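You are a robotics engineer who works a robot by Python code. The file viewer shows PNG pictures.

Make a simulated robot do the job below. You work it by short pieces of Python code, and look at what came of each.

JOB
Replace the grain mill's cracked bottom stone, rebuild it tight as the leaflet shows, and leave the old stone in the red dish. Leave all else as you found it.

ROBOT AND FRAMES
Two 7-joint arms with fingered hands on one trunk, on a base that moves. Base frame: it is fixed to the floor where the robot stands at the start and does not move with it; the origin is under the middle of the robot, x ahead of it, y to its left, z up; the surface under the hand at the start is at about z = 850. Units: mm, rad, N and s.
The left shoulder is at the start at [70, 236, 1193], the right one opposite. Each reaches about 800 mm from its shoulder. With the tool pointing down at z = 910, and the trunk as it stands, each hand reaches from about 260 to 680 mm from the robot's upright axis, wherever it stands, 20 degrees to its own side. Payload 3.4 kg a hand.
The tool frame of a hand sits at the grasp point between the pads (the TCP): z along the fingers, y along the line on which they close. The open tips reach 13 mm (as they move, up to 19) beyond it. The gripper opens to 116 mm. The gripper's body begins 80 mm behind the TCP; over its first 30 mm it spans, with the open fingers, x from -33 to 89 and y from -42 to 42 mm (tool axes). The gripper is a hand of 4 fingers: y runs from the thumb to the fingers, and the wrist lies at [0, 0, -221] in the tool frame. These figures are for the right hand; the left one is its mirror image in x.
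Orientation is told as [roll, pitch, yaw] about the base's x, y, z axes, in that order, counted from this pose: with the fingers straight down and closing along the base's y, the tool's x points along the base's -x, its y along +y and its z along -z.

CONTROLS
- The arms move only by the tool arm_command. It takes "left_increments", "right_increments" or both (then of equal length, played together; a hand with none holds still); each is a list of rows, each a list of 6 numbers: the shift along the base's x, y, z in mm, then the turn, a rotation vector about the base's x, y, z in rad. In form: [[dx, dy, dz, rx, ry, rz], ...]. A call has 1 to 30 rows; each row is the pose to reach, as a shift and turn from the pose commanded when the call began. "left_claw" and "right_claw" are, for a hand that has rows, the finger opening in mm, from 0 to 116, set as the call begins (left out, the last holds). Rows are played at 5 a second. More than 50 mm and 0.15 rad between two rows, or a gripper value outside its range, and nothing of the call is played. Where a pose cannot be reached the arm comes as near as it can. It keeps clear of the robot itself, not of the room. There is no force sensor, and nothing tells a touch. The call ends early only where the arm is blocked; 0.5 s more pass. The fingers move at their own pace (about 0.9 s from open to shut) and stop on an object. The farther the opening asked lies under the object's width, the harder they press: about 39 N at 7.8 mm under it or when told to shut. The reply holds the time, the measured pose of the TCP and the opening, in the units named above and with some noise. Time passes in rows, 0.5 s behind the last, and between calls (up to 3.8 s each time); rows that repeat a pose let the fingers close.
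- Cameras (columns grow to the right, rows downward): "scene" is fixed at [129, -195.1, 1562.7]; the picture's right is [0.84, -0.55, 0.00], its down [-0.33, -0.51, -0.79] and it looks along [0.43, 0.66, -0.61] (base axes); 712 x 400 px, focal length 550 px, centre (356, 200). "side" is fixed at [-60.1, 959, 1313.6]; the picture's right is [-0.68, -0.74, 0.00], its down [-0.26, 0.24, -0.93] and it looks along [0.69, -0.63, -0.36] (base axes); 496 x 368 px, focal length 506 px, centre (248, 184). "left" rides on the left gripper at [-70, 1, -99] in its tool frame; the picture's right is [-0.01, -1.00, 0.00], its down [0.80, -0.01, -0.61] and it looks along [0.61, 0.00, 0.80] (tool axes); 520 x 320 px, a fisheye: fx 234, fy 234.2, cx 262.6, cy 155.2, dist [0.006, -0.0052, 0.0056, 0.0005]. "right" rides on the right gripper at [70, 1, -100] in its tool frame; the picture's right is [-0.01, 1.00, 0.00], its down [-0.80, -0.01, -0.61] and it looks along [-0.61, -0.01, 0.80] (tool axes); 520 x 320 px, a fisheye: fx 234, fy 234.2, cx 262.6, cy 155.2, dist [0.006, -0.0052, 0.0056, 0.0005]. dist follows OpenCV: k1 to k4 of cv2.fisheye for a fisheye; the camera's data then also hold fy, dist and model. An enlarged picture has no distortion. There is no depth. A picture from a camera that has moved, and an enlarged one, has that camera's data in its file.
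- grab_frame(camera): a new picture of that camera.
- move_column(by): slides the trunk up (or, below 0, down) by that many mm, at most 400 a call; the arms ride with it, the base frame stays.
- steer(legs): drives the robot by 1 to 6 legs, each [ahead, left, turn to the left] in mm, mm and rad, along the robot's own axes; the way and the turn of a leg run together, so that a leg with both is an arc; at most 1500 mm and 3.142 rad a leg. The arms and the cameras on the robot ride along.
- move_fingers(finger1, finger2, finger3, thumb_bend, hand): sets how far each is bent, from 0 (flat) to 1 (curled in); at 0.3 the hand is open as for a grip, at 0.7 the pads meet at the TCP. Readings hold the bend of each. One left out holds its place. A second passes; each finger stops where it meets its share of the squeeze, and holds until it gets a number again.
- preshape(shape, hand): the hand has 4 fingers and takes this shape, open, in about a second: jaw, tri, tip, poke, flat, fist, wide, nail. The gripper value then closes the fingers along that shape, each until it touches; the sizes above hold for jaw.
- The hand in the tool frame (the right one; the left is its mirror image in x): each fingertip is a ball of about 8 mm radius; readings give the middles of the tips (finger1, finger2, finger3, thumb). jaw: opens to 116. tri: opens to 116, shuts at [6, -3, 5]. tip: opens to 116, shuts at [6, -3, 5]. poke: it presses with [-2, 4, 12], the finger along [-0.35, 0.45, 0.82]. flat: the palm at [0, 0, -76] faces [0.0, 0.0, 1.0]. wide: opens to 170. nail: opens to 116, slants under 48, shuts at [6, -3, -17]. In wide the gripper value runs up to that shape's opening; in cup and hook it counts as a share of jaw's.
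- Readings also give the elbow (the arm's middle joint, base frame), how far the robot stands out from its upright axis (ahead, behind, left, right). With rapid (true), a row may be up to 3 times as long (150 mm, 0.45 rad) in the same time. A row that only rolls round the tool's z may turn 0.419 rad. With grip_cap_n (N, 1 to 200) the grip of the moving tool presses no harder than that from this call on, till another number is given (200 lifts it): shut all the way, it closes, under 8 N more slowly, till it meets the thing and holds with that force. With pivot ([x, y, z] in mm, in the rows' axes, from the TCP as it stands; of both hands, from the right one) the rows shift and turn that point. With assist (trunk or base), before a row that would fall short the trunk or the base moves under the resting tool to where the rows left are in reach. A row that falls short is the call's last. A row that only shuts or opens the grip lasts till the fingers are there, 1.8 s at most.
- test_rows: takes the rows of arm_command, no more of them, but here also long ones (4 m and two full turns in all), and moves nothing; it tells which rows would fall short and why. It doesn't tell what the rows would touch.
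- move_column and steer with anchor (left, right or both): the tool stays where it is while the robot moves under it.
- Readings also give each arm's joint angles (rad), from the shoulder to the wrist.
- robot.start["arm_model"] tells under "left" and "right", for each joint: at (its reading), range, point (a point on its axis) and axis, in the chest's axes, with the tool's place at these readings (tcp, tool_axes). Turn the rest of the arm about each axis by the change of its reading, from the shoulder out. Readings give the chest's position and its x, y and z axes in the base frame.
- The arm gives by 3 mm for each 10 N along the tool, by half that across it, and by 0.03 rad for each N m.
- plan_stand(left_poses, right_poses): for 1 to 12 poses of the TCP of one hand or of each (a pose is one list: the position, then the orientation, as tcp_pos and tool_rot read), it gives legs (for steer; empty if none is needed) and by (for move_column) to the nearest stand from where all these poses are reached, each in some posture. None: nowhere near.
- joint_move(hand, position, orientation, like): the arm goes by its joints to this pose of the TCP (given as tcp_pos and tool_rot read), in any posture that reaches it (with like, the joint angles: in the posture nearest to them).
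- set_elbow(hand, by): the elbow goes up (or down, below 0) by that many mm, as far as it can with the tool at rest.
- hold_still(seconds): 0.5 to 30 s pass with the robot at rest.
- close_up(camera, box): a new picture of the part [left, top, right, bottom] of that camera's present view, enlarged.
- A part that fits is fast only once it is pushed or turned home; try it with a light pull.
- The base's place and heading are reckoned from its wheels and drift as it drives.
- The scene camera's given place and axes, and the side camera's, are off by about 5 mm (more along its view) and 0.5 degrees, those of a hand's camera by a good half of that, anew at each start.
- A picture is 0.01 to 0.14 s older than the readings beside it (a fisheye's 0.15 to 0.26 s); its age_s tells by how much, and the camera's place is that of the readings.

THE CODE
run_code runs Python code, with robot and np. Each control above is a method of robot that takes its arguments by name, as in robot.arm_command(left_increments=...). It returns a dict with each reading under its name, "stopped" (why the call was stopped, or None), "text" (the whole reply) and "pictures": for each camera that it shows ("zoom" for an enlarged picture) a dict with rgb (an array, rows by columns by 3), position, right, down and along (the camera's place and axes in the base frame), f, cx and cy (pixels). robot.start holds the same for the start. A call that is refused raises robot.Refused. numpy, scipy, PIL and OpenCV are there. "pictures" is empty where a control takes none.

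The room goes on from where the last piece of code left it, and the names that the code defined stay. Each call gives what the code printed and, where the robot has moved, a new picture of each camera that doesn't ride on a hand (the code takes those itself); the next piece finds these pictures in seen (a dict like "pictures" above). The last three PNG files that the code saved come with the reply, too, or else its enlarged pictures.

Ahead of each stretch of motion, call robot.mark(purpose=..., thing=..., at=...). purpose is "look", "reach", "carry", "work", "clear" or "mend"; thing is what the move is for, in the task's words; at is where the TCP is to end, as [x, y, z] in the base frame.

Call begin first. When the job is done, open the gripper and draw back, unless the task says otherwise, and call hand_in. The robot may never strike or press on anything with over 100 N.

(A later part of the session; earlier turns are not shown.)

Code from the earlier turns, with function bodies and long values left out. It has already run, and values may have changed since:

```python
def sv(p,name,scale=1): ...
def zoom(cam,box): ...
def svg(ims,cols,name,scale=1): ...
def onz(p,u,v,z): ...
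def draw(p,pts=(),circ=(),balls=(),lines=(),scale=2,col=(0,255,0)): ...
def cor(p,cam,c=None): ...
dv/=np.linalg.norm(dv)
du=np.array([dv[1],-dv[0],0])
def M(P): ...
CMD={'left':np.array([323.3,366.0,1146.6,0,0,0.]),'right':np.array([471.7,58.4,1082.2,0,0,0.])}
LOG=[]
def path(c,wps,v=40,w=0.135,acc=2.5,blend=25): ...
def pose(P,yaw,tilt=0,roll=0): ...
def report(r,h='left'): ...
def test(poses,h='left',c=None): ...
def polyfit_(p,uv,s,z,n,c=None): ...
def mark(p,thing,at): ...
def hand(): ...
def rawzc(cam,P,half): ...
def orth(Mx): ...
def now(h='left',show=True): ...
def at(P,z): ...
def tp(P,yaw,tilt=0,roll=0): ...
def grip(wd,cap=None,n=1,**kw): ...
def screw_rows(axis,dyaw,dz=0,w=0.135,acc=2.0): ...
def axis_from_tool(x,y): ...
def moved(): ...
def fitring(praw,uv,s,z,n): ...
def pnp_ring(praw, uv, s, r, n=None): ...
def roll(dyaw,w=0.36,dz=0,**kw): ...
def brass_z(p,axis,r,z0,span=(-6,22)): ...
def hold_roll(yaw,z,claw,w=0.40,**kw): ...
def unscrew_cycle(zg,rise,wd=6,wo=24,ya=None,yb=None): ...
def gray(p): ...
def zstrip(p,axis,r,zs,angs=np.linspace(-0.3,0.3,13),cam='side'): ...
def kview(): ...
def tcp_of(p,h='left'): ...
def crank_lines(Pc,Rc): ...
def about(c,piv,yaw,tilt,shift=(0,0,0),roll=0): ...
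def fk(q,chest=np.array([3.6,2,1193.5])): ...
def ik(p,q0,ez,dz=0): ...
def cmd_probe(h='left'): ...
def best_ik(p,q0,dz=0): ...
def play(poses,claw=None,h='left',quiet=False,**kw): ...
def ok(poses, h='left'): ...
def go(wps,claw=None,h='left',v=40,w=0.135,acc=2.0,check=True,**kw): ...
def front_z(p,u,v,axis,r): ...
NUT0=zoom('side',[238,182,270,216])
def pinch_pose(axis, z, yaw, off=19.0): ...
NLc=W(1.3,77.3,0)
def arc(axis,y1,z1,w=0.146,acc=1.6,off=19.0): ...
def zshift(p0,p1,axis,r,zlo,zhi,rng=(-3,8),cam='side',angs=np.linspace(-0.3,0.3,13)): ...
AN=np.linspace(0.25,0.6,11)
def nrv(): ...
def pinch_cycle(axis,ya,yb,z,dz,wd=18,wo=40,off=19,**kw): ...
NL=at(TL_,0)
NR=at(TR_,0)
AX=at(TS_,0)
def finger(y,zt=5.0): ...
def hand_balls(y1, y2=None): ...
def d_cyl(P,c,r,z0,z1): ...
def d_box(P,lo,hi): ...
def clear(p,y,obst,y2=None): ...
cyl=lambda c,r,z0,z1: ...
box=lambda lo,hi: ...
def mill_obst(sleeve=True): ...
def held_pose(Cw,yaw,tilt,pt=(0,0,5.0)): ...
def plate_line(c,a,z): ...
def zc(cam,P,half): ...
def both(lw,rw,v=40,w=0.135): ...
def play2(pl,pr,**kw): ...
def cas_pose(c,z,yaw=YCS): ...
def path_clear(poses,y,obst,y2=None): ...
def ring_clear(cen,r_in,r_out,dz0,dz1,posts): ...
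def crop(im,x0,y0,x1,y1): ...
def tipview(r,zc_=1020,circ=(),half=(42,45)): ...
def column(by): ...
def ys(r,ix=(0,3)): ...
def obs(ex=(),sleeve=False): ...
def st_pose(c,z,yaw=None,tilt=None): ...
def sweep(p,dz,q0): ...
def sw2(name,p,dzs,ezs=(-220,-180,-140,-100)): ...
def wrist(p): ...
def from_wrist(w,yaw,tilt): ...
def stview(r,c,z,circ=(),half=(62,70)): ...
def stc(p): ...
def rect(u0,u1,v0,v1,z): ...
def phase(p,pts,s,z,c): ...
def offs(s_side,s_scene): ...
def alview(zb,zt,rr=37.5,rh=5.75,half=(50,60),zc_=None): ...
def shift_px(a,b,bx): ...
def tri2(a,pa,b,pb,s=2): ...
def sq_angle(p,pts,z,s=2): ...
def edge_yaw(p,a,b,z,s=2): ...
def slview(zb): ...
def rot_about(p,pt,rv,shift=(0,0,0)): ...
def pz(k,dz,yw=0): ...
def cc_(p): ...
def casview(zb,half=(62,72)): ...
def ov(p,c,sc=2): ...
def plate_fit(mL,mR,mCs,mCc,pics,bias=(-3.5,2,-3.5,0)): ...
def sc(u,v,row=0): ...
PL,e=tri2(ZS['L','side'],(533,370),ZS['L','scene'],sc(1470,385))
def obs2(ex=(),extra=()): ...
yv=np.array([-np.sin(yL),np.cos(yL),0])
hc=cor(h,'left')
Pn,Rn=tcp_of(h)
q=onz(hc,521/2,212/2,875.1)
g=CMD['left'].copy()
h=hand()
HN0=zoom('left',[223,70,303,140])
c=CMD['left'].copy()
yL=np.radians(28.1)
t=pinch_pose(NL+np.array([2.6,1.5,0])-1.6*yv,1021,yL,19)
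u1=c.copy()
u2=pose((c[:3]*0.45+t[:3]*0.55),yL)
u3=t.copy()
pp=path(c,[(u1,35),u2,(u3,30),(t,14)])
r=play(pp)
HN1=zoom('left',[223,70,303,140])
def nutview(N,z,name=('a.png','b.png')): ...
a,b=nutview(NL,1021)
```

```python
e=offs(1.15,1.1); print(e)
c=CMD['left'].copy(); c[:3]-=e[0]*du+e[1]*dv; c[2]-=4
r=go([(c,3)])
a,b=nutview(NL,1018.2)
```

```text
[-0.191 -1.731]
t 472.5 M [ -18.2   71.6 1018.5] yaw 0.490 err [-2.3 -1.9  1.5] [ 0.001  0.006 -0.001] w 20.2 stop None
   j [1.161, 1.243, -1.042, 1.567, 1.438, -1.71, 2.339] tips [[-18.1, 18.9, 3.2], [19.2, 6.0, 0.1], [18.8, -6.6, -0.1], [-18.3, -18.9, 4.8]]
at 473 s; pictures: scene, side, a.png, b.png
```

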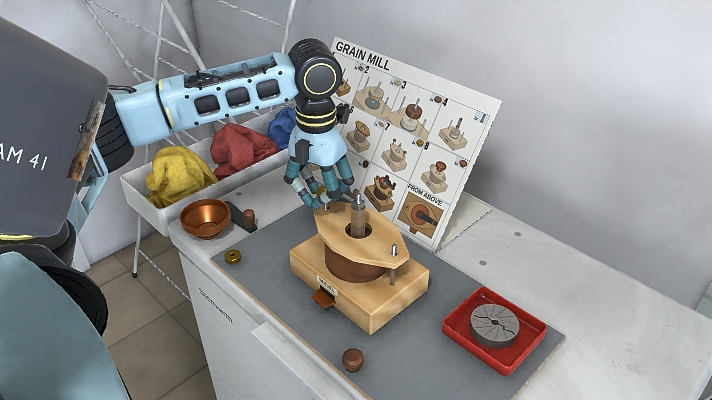

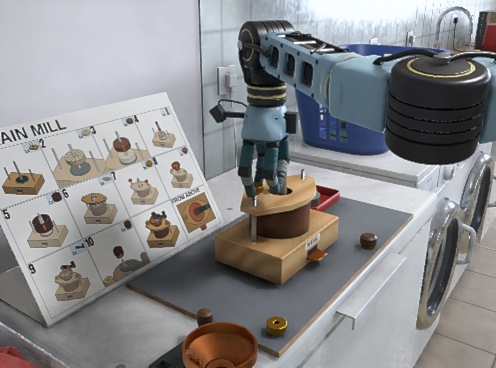

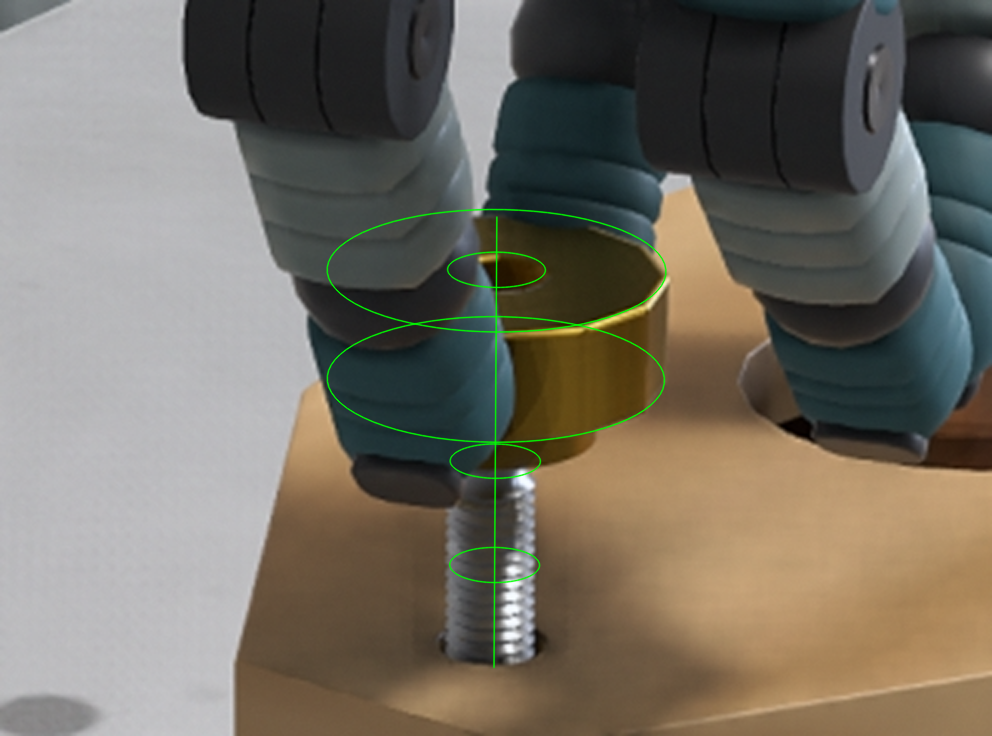

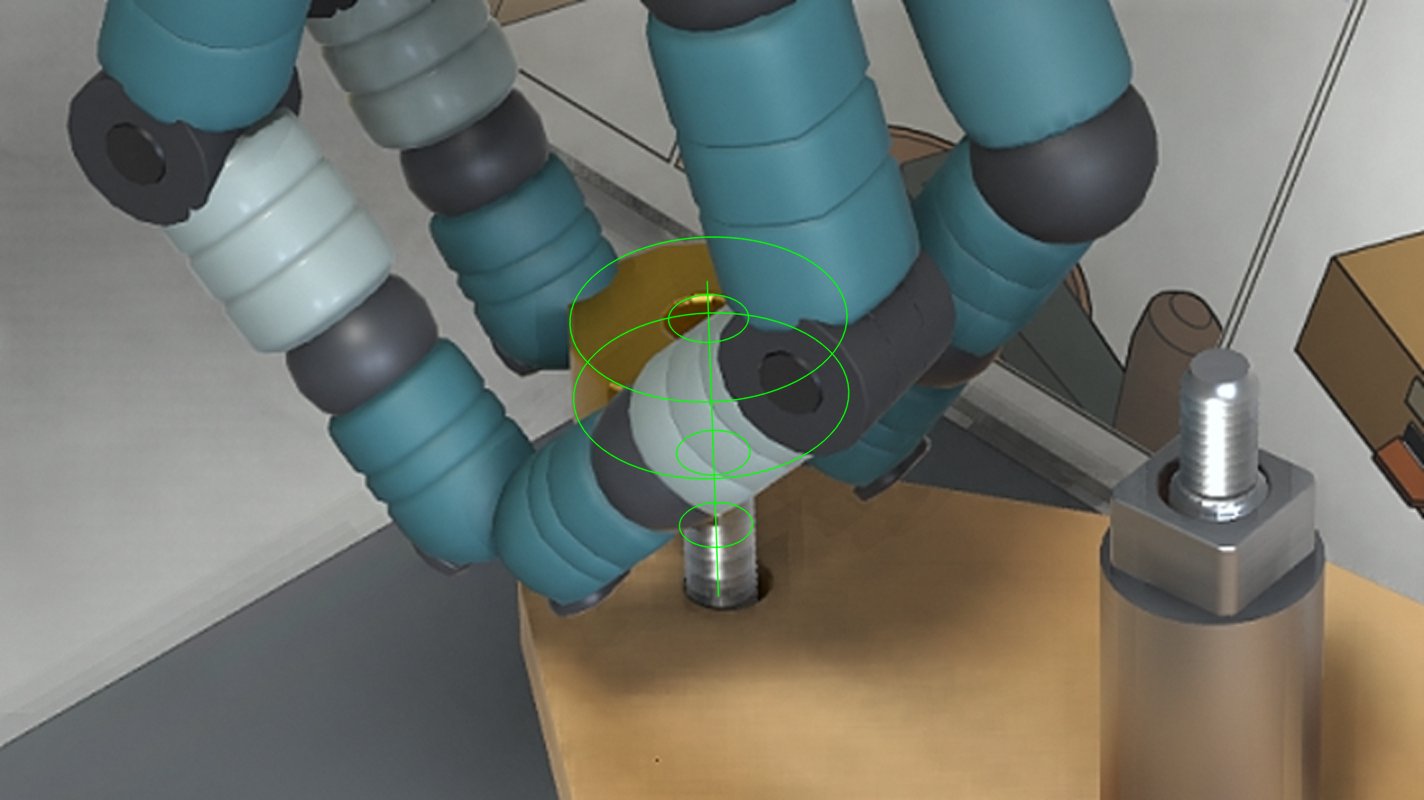

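```python
c=CMD['left'].copy(); c[:3]+=0.8*du; c[2]-=2
r=go([(c,3)],quiet=True)
r=column(-15)
a,b=nutview(NL,1000.7)
HN2=zoom('left',[223,70,303,140]); sv(HN2,'c.png',2)
```

```text
t 474.8 M [ -18.4   70.2 1001.2] yaw 0.490 err [-3.  -3.4  1.2] [ 0.003  0.006 -0.003] w 20.0 stop None
   j [1.18, 1.246, -1.073, 1.562, 1.447, -1.698, 2.335] tips [[-18.1, 18.9, 3.2], [19.5, 5.9, 0.0], [19.2, -5.9, 0.6], [-17.8, -19.6, 4.8]]
   chest [2.7, -0.0, 1218.4] travel [-726.0, 214.0]
at 475 s; pictures: scene, side, a.png, b.png, c.png
```

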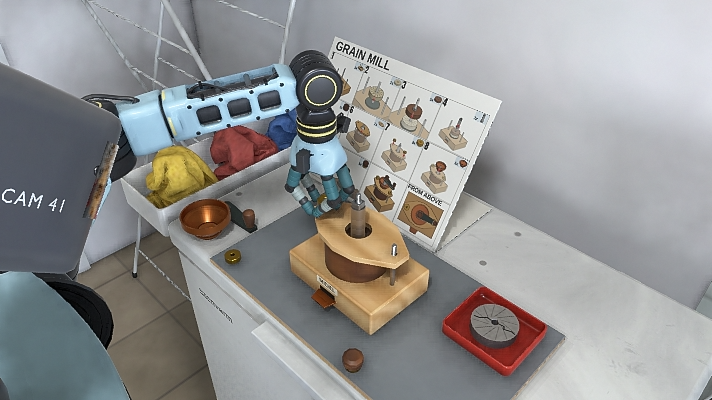

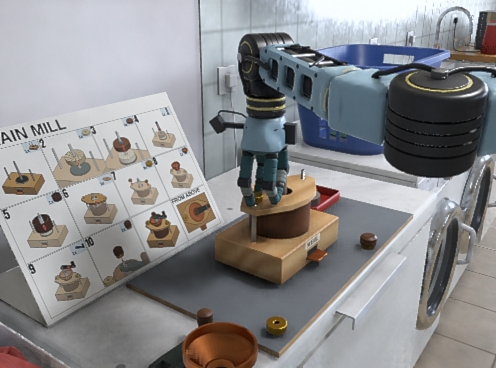

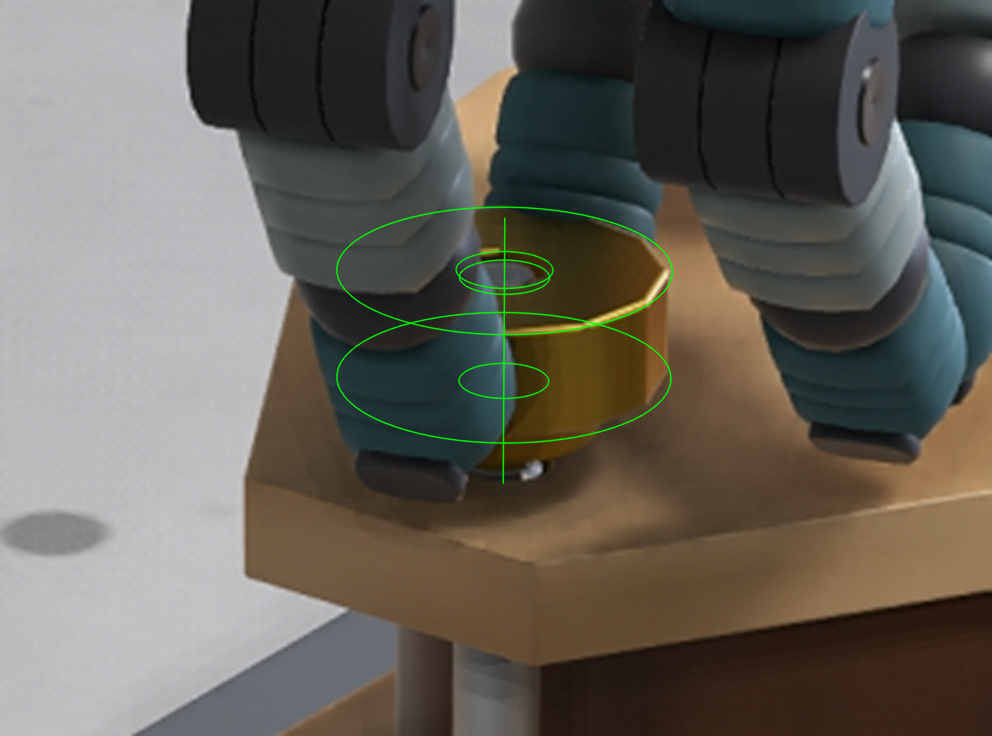

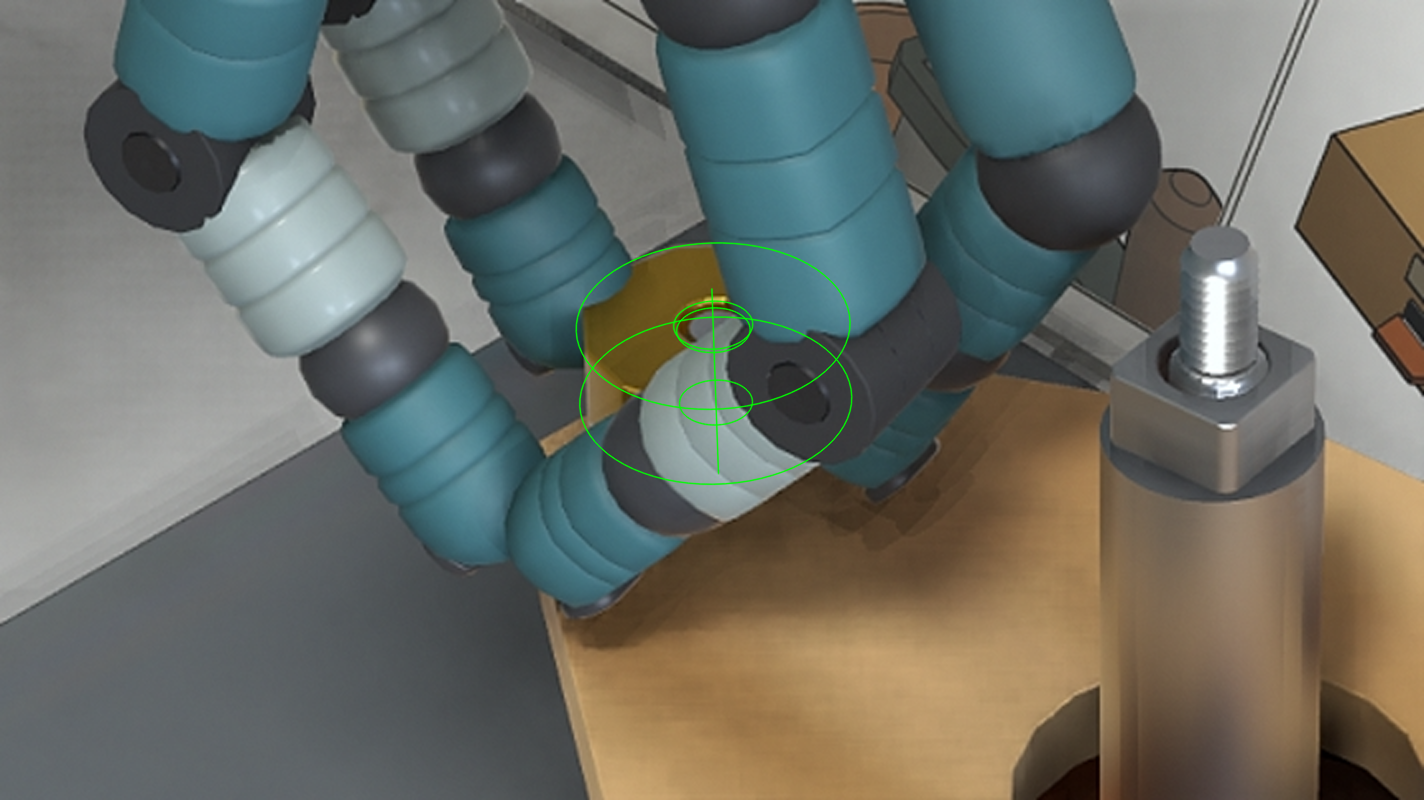

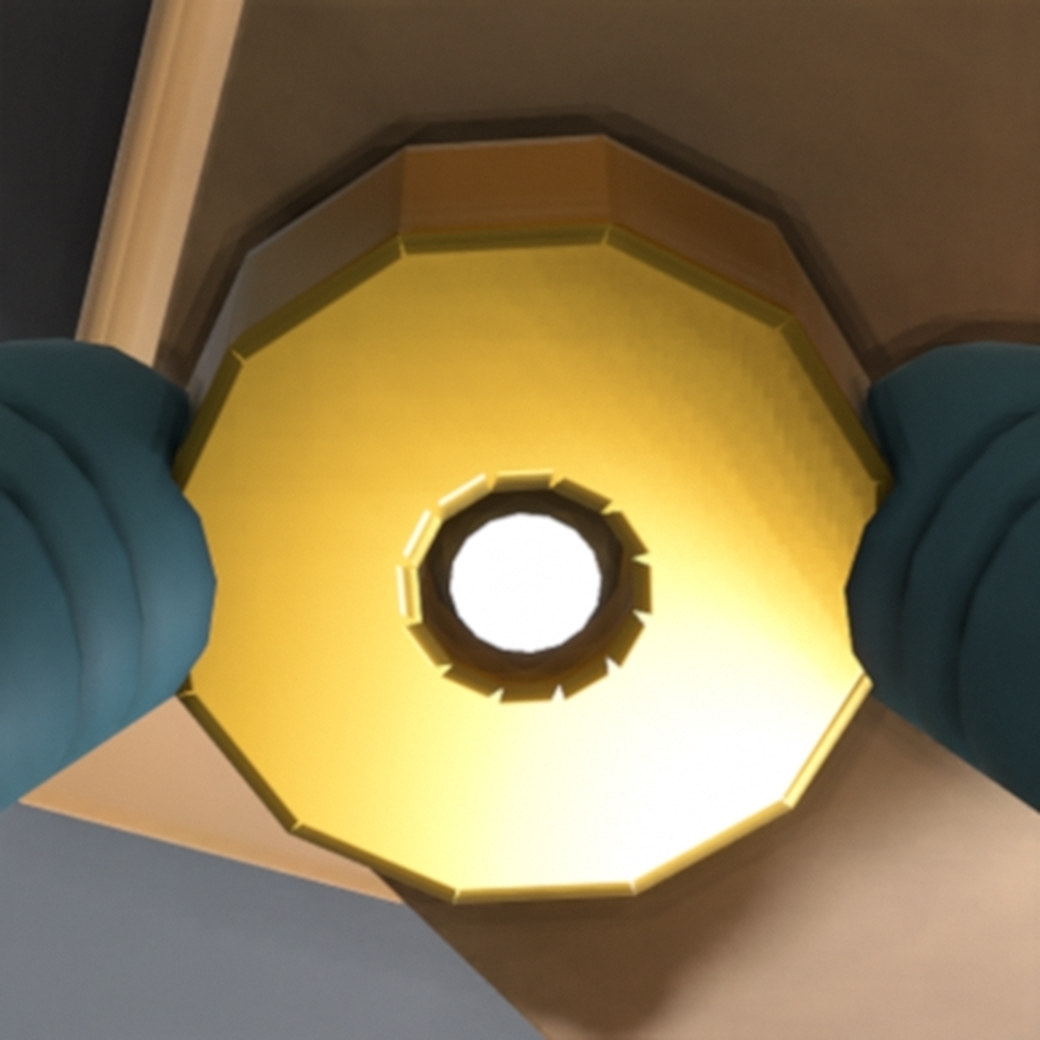

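```python
print(AN)
c=CMD['left'].copy(); print(M(c[:3]+19*np.array([np.cos(c[5]),np.sin(c[5]),0])))
ya=np.radians(28.1); yb=np.radians(28.1-210)
pp=arc(NLc,yb,c[2]-1.6)
print(len(pp),ok(pp),path_clear(pp,19,[o for o in obs2(('nutL',)) if o[0]!='studL'],6)[:4])
mark('work','brass nut',pp[-1])
r=play(pp)
print(ys(r,(0,3)))
HN3=zoom('left',[223,70,303,140]); sv(HN3,'c.png',2)
a,b=nutview(NL,1000)
moved()
```

```text
[0.25  0.285 0.32  0.355 0.39  0.425 0.46  0.495 0.53  0.565 0.6  ]
[   3.553   78.06  1000.   ]
27 True [(3.6, 'plate', 'tip'), (11.4, 'sleeve', 'prox'), (13.7, 'cas', 'tip'), (18.1, 'spindle', 'prox')]
t 480.9 M [ 17.3  72.2 999.2] yaw -3.175 err [-2.3 -0.9  0.8] [-0.    -0.001 -0.006] w 19.4 stop None
   j [1.239, 1.124, -1.094, 1.368, 1.398, -1.71, -1.41] tips [[-18.1, 18.9, 3.2], [18.9, 7.3, 0.7], [19.7, -8.1, 0.9], [-17.8, -19.4, 4.8]]
19.15
base shift px (0.5 mm each) [(-1, 0, 0.99), (-1, 0, 1.0), (-1, -1, 0.98)]
at 481 s; pictures: scene, side, c.png, a.png, b.png
```

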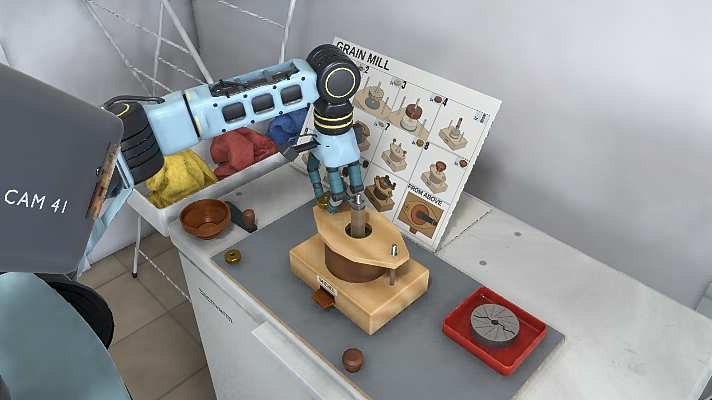

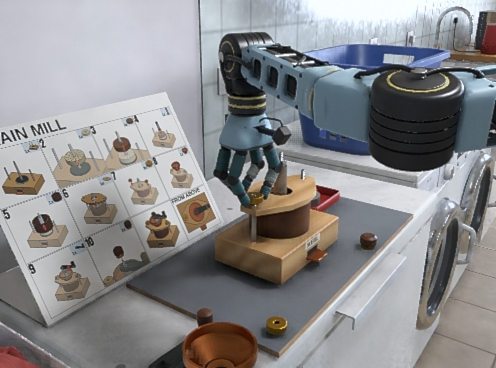

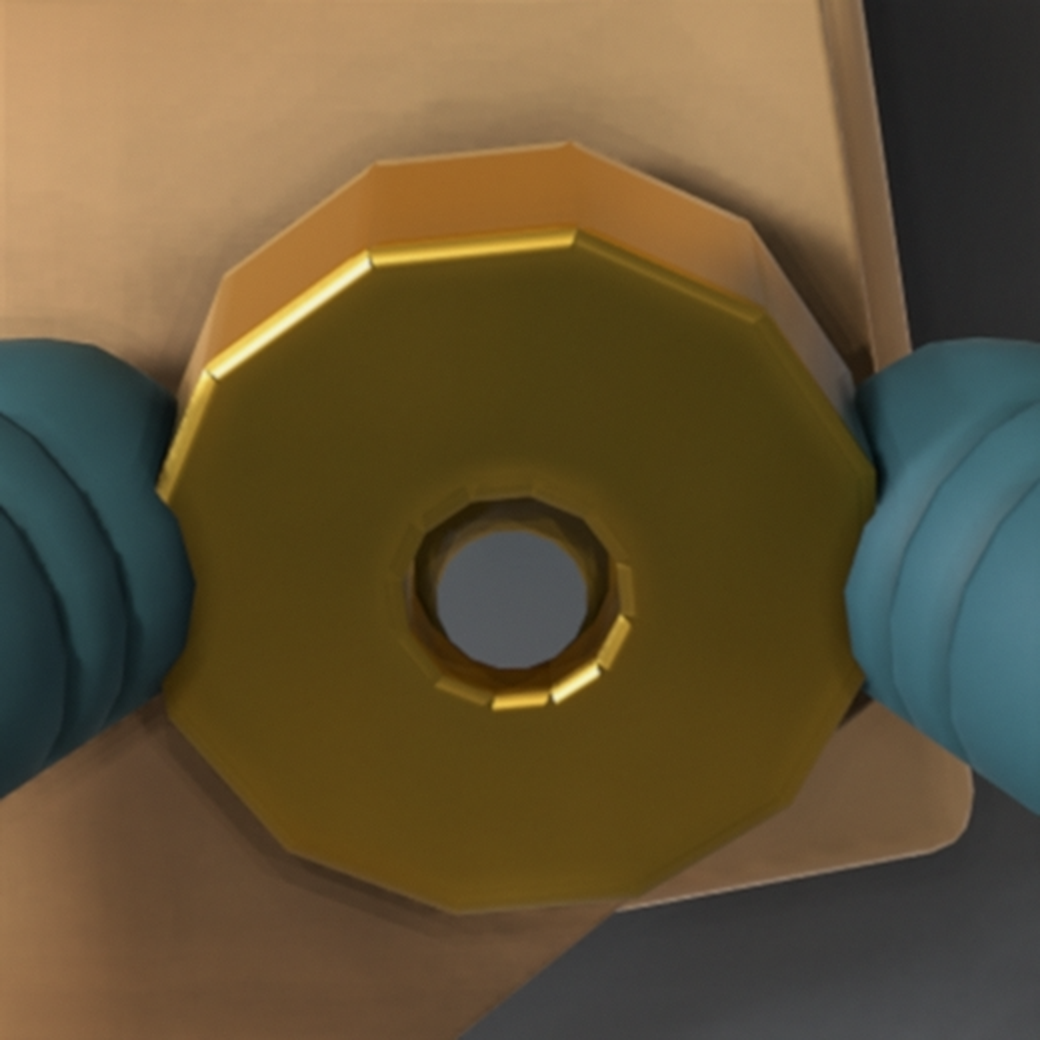

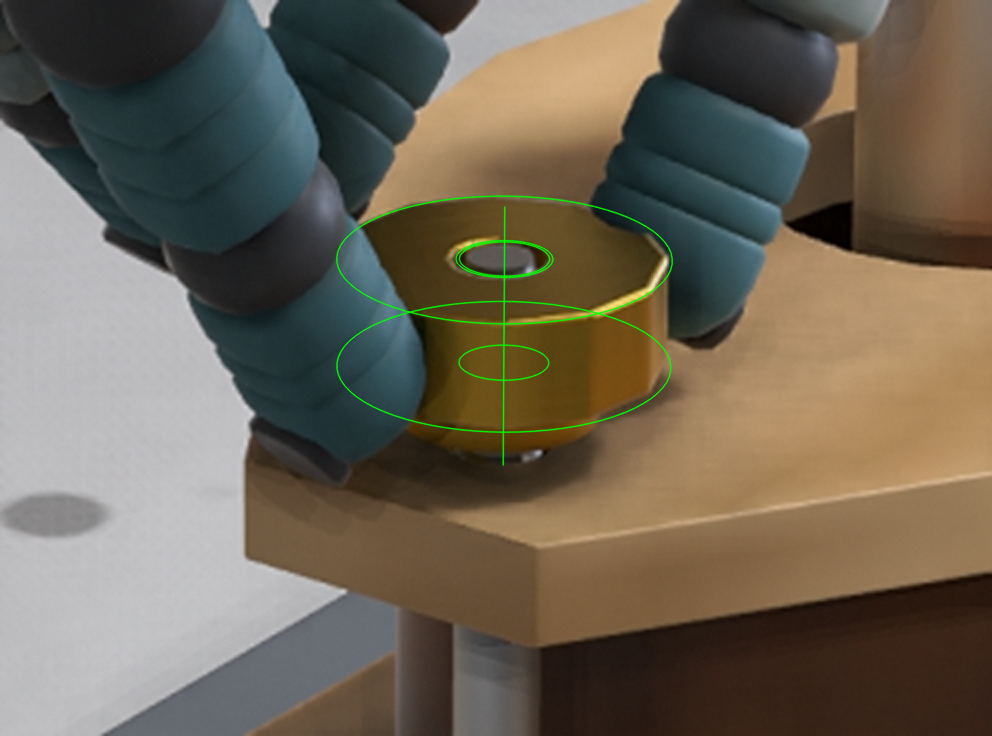

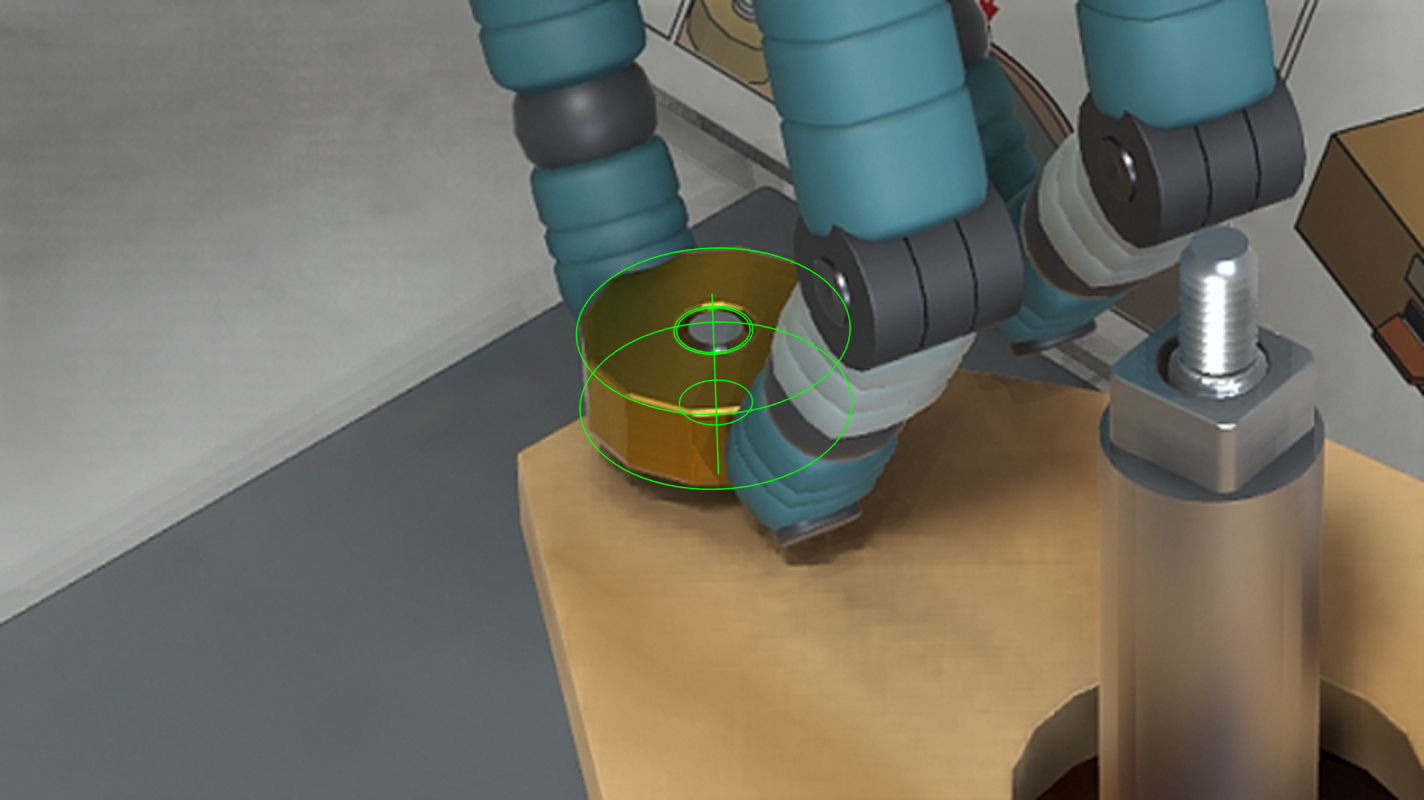

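```python
def nz(ref=NUT0):
    n=zoom('side',[238,184,270,216])
    return n
z=998.8
for k in range(3):
    r=pinch_cycle(NLc,ya,yb,z,-0.73,wd=18,wo=40,off=19); z-=0.73
    print(k,r['clock'],ys(r,(0,3)),M(r['left_tcp_pos']).round(1))
report(r)
HN3=zoom('left',[223,70,303,140]); sv(HN3,'c.png',2)
a,b=nutview(NL,997.8)
moved()
print(zshift(NUT0,nz(),NL,14.5,985,999,angs=AN))
```

```text
0 492.0 19.1 [ 19.6  70.4 999.2]
1 503.0 11.35 [ 15.5  73.8 999.3]
2 513.9 23.6 [ 19.9  69.8 997.4]
t 513.9 M [ 19.9  69.8 997.4] yaw -3.175 err [ 0.8 -2.7  0.8] [-0.007 -0.002 -0.005] w 20.8 stop None
   j [1.227, 1.121, -1.084, 1.365, 1.395, -1.703, -1.414] tips [[-19.4, 30.1, 7.6], [18.7, 24.8, 6.6], [19.8, -16.8, 5.8], [-19.6, -17.1, 5.3]]
base shift px (0.5 mm each) [(-12, -2, 0.64), (12, -12, 0.2), (10, -12, 0.63)]
(4.25, 0.38)
at 514 s; pictures: scene, side, c.png, a.png, b.png
```

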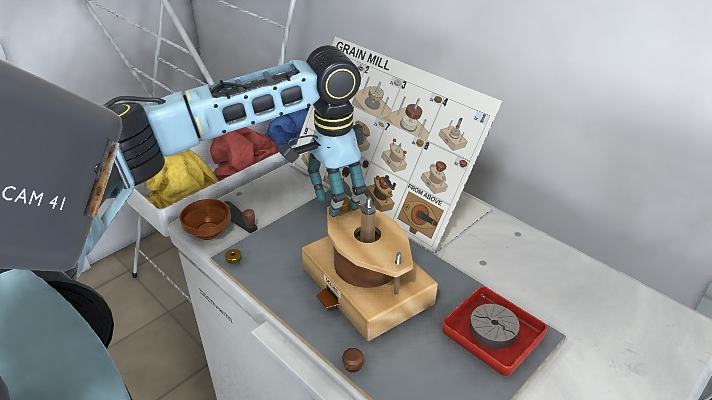

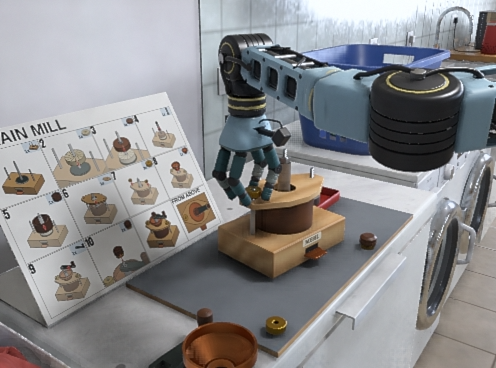

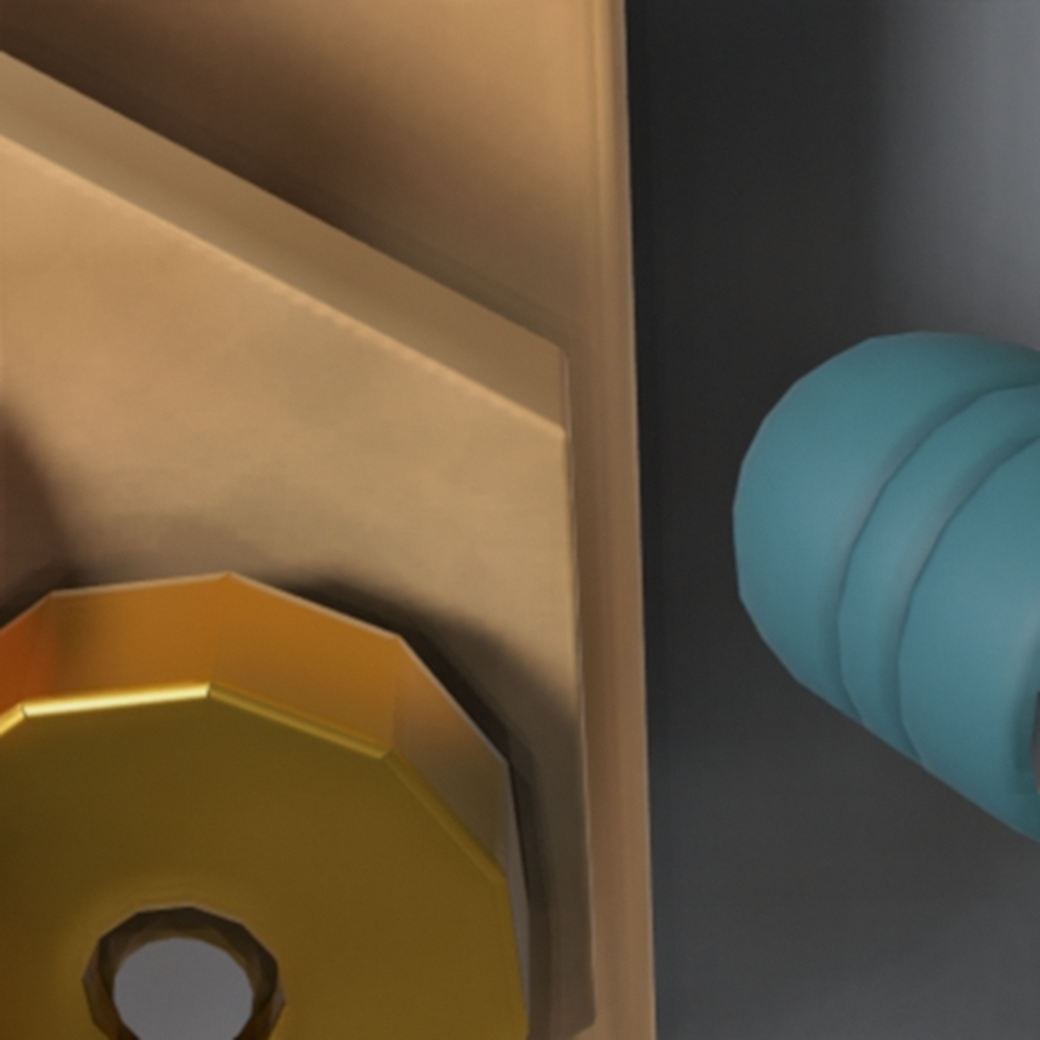

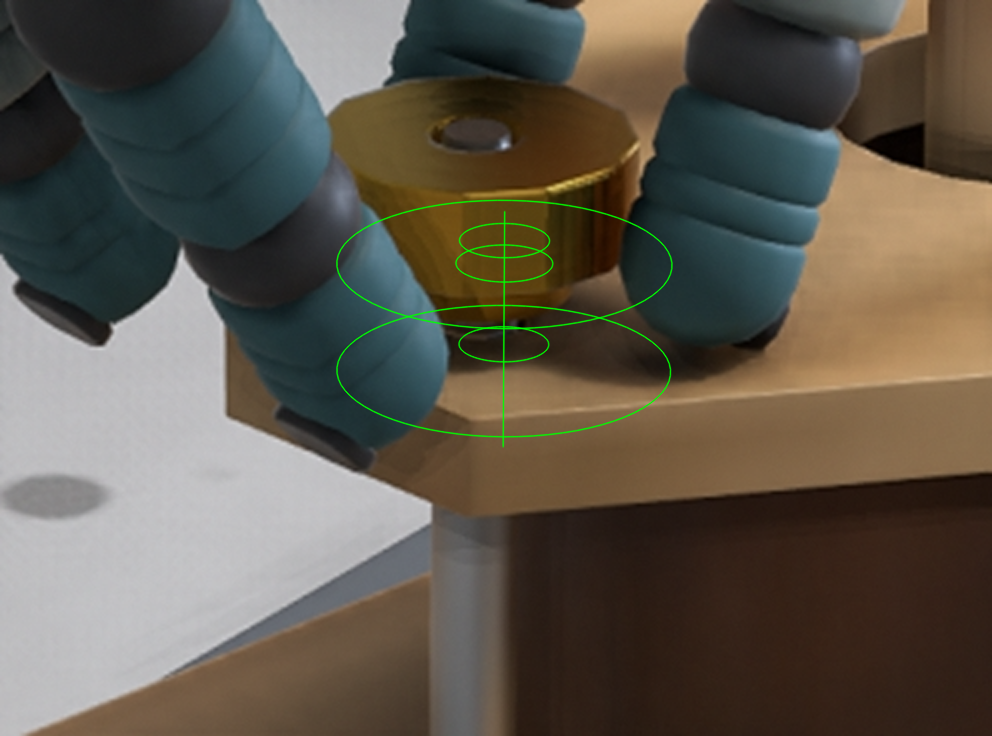

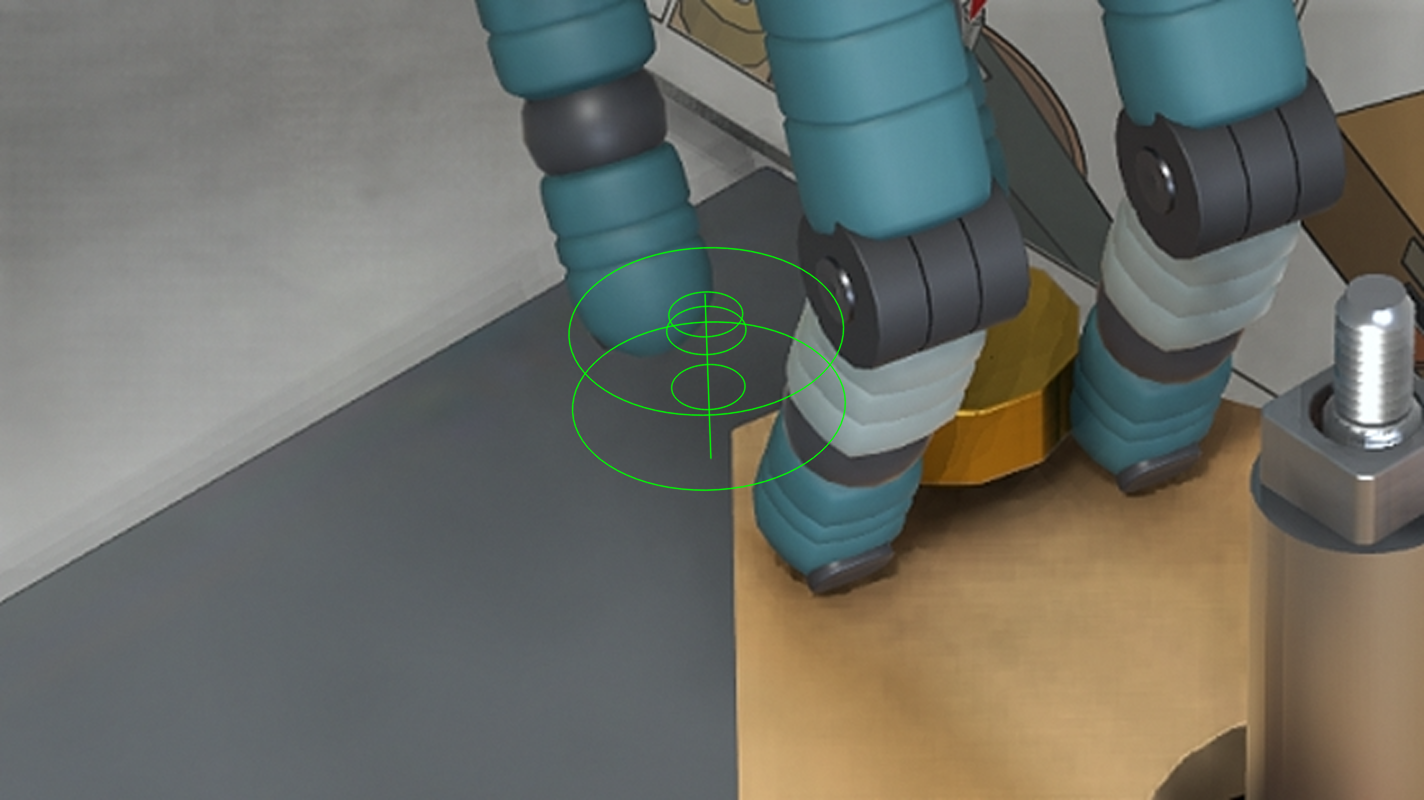

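```python
for c_,h_,r_ in LOG[-8:]:
    print(r_['clock'],M(c_[:3]).round(1),round(c_[5],2),M(r_['left_tcp_pos']).round(1),r_['left_gripper_width'],r_['left_fingertips'])
A1=zc('side',at(AX,1000),60); B1=zc('scene',at(AX,980),90)
sv(A1,'a.png',2); sv(B1,'b.png',2); h=hand(); sv(h,'c.png',2)
```

```text
474.8 [ -14.7   72.9 1000. ] 0.49 [ -18.4   70.2 1001.2] 20.0 [[-18.1, 18.9, 3.2], [19.5, 5.9, 0.0], [19.2, -5.9, 0.6], [-17.8, -19.6, 4.8]]
480.9 [ 19.7  72.6 998.4] -3.17 [ 17.3  72.2 999.2] 19.4 [[-18.1, 18.9, 3.2], [18.9, 7.3, 0.7], [19.7, -8.1, 0.9], [-17.8, -19.4, 4.8]]
485.3 [-17.   72.1 998.8] 0.49 [-18.5  71.3 999.2] 39.6 [[-18.7, 27.8, 4.7], [18.8, 27.4, 4.5], [19.2, -28.2, 4.1], [-17.4, -29.2, 5.1]]
492.0 [ 19.7  72.6 998.1] -3.17 [ 19.6  70.4 999.2] 21.8 [[-18.6, 19.1, 4.3], [19.1, 5.2, -0.4], [18.9, -4.9, -0.6], [-17.2, -19.1, 4.4]]
496.2 [-17.   72.1 998.1] 0.49 [-18.6  71.5 999.9] 41.2 [[-19.3, 27.8, 3.3], [19.3, 27.8, 6.2], [19.1, -28.0, 4.0], [-17.8, -27.9, 3.3]]
503.0 [ 19.7  72.6 997.3] -3.17 [ 15.5  73.8 999.3] 28.6 [[-18.9, 5.8, 2.0], [19.0, 43.6, 7.2], [18.8, -17.3, 5.7], [-18.7, -16.9, 4.7]]
507.2 [-17.   72.1 997.3] 0.49 [-20.8  67.7 996.7] 42.4 [[-18.2, 28.7, 4.7], [19.0, 28.0, 4.3], [19.1, -27.8, 5.1], [-18.3, -31.5, 5.2]]
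513.9 [ 19.7  72.6 996.6] -3.17 [ 19.9  69.8 997.4] 20.8 [[-19.4, 30.1, 7.6], [18.7, 24.8, 6.6], [19.8, -16.8, 5.8], [-19.6, -17.1, 5.3]]
at 514 s; pictures: a.png, b.png, c.png
```

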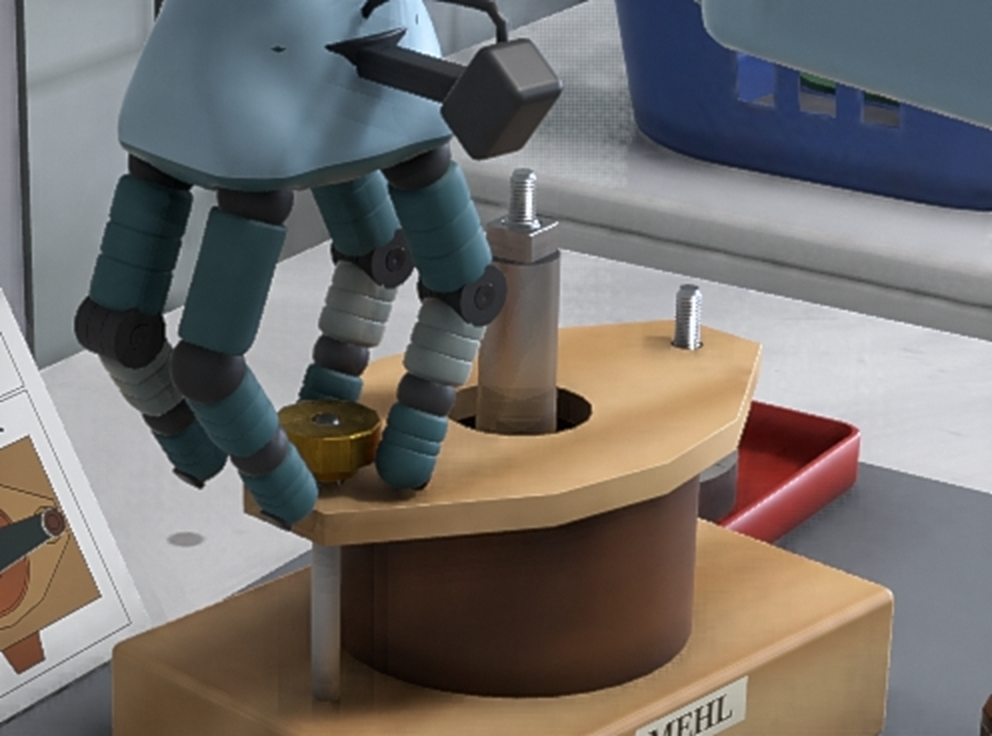

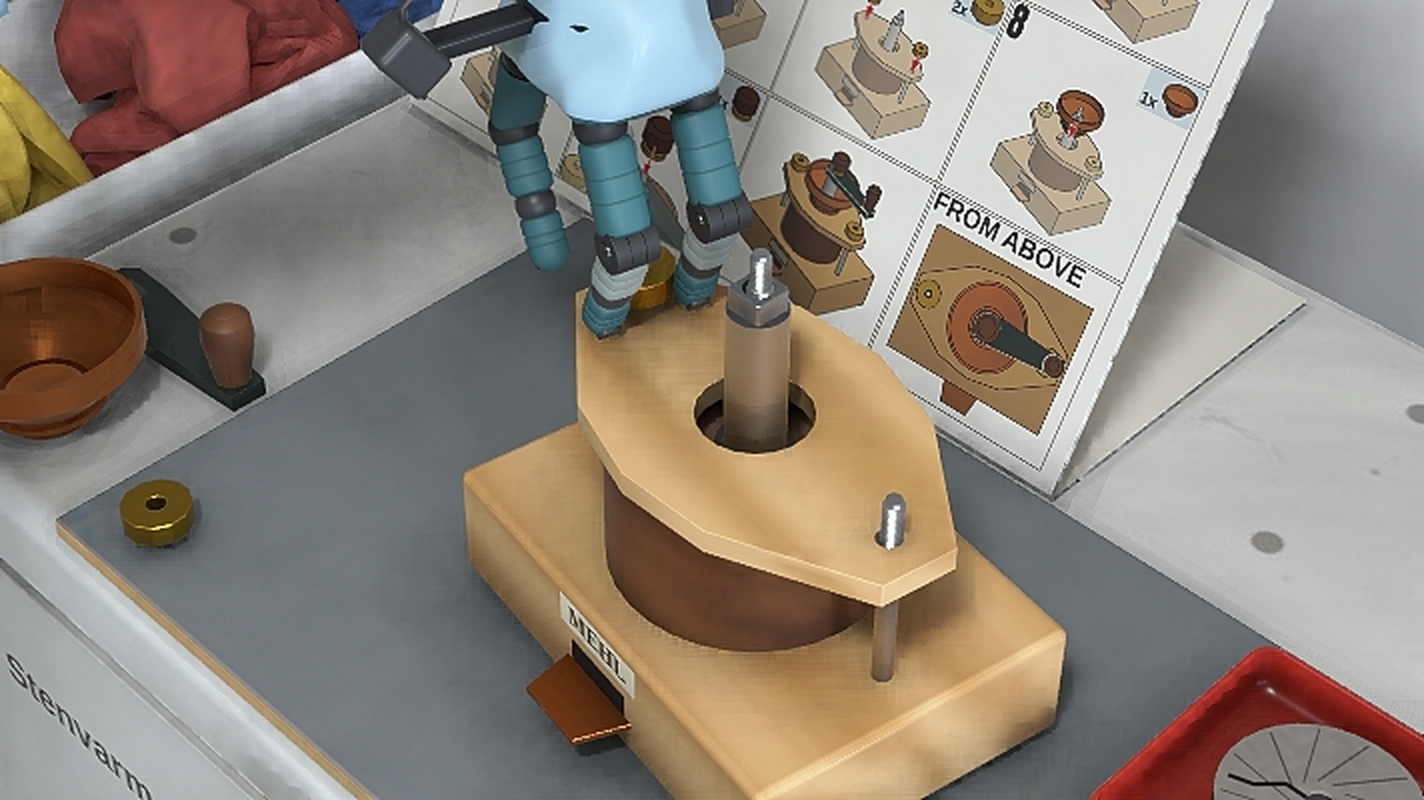

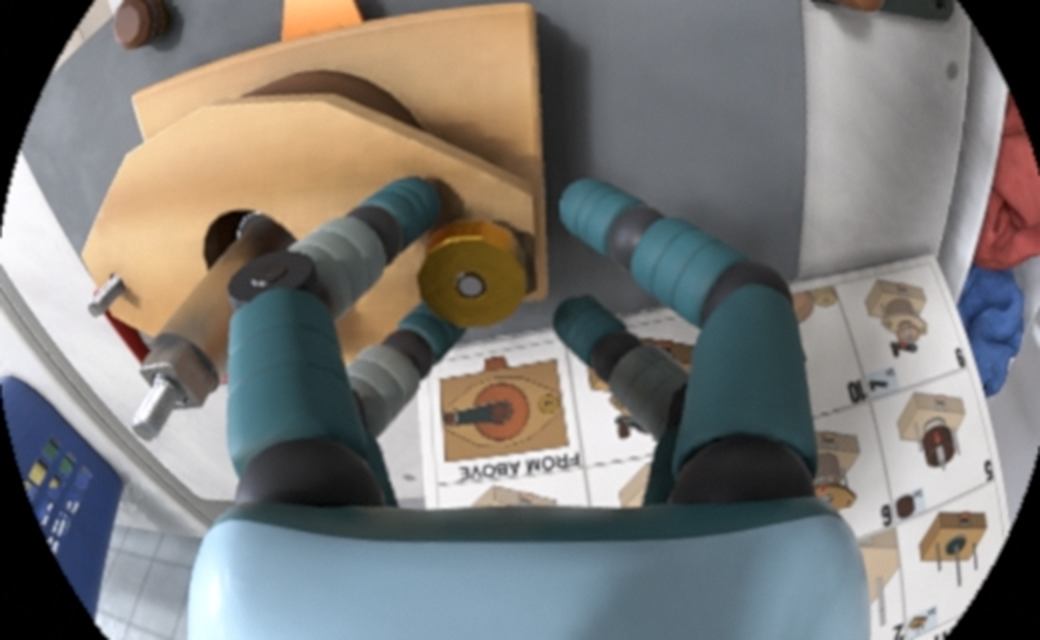

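```python
P1,e1=tri2(A1,(523,174),B1,(762,254)); P2,e2=tri2(A1,(689,289),B1,(894,498))
P3=onz(A1,326/2,418/2,1000.1)
print(M(P1),e1,M(P2),e2,M(P3))
ims=[];ZZ={}
for nm,P in (('ax',P1),('R',P2),('L',P3)):
    for cam in ('side','scene'):
        p=zc(cam,P,12); ZZ[nm,cam]=p
        im=draw(p,circ=[(P,3)],scale=1)
        if cam=='scene': im=im[16:384,108:604]
        ims.append(im)
svg(ims,2,'a.png')
```

```text
[   1.937  -19.492 1053.23 ] 0.35370125688916787 [-12.677 -95.649 999.901] 0.41635771667572846 [  16.218   57.351 1000.1  ]
at 514 s; pictures: a.png
```

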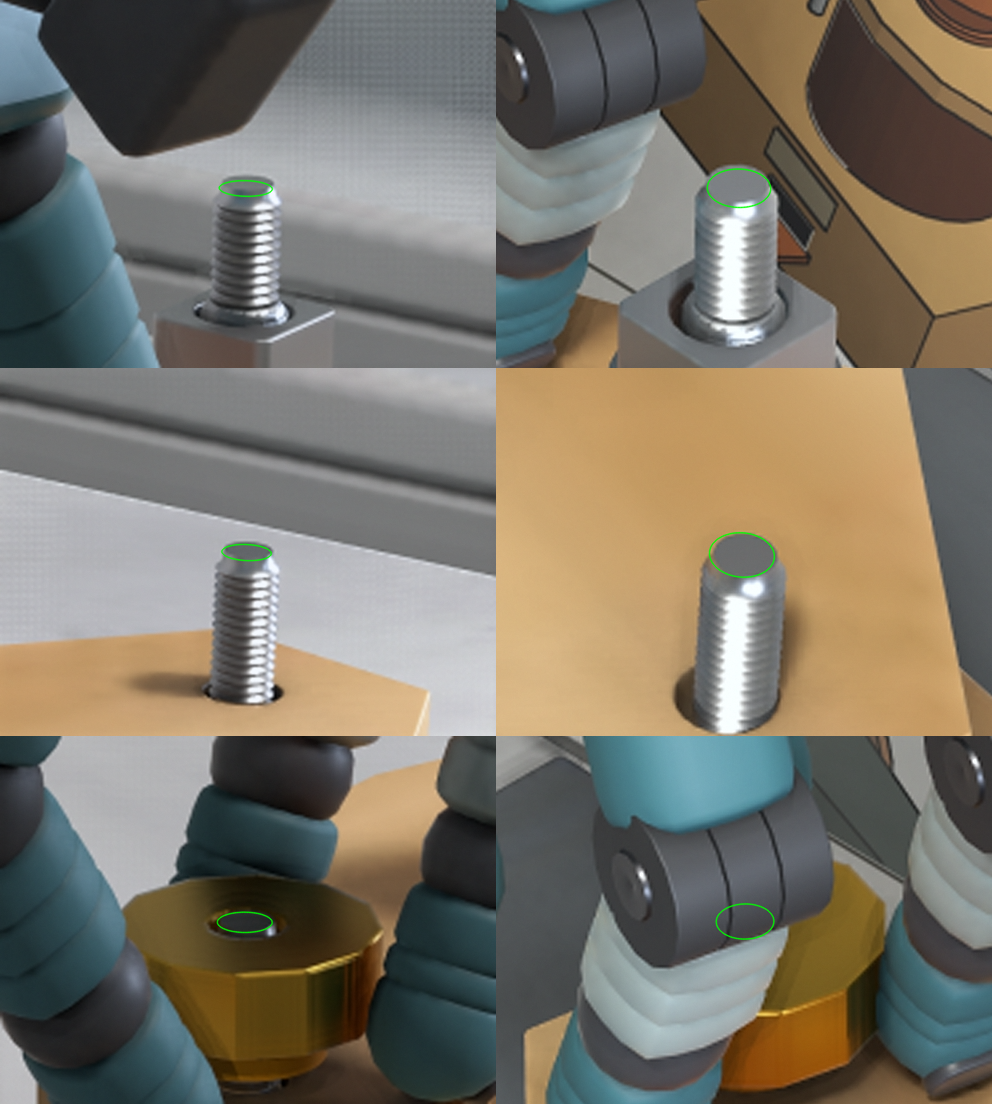

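```python
NL_old,NR_old,AX_old=NL.copy(),NR.copy(),AX.copy()
c=CMD['left'].copy(); d=at(NL_old,0)-at(P3,0); print(d,M(NL_old)-M(P3))
e=c.copy(); e[:2]+=d[:2]*1.03
mark('mend','grain mill',e)
r=go([(e,6)])
A1=zc('side',at(AX,1000),60); B1=zc('scene',at(AX,980),90)
sv(A1,'a.png',2); sv(B1,'b.png',2); h=hand(); sv(h,'c.png',2); moved()
```

```text
[-20.75   15.532   0.   ] [  -16.951    19.608 -1000.1  ]
t 516.1 M [  2.   86.6 995.9] yaw -3.175 err [ 1.1 -6.1 -0.7] [-0.007 -0.004 -0.007] w 17.7 stop None
   j [1.187, 1.215, -1.072, 1.449, 1.429, -1.682, -1.421] tips [[-18.5, 17.3, 5.4], [19.0, 16.8, 5.1], [19.8, -16.8, 5.8], [-19.6, -17.1, 5.3]]
base shift px (0.5 mm each) [(0, 1, 0.96), (0, 2, 0.99), (-1, -2, 0.99)]
at 517 s; pictures: scene, side, a.png, b.png, c.png
```

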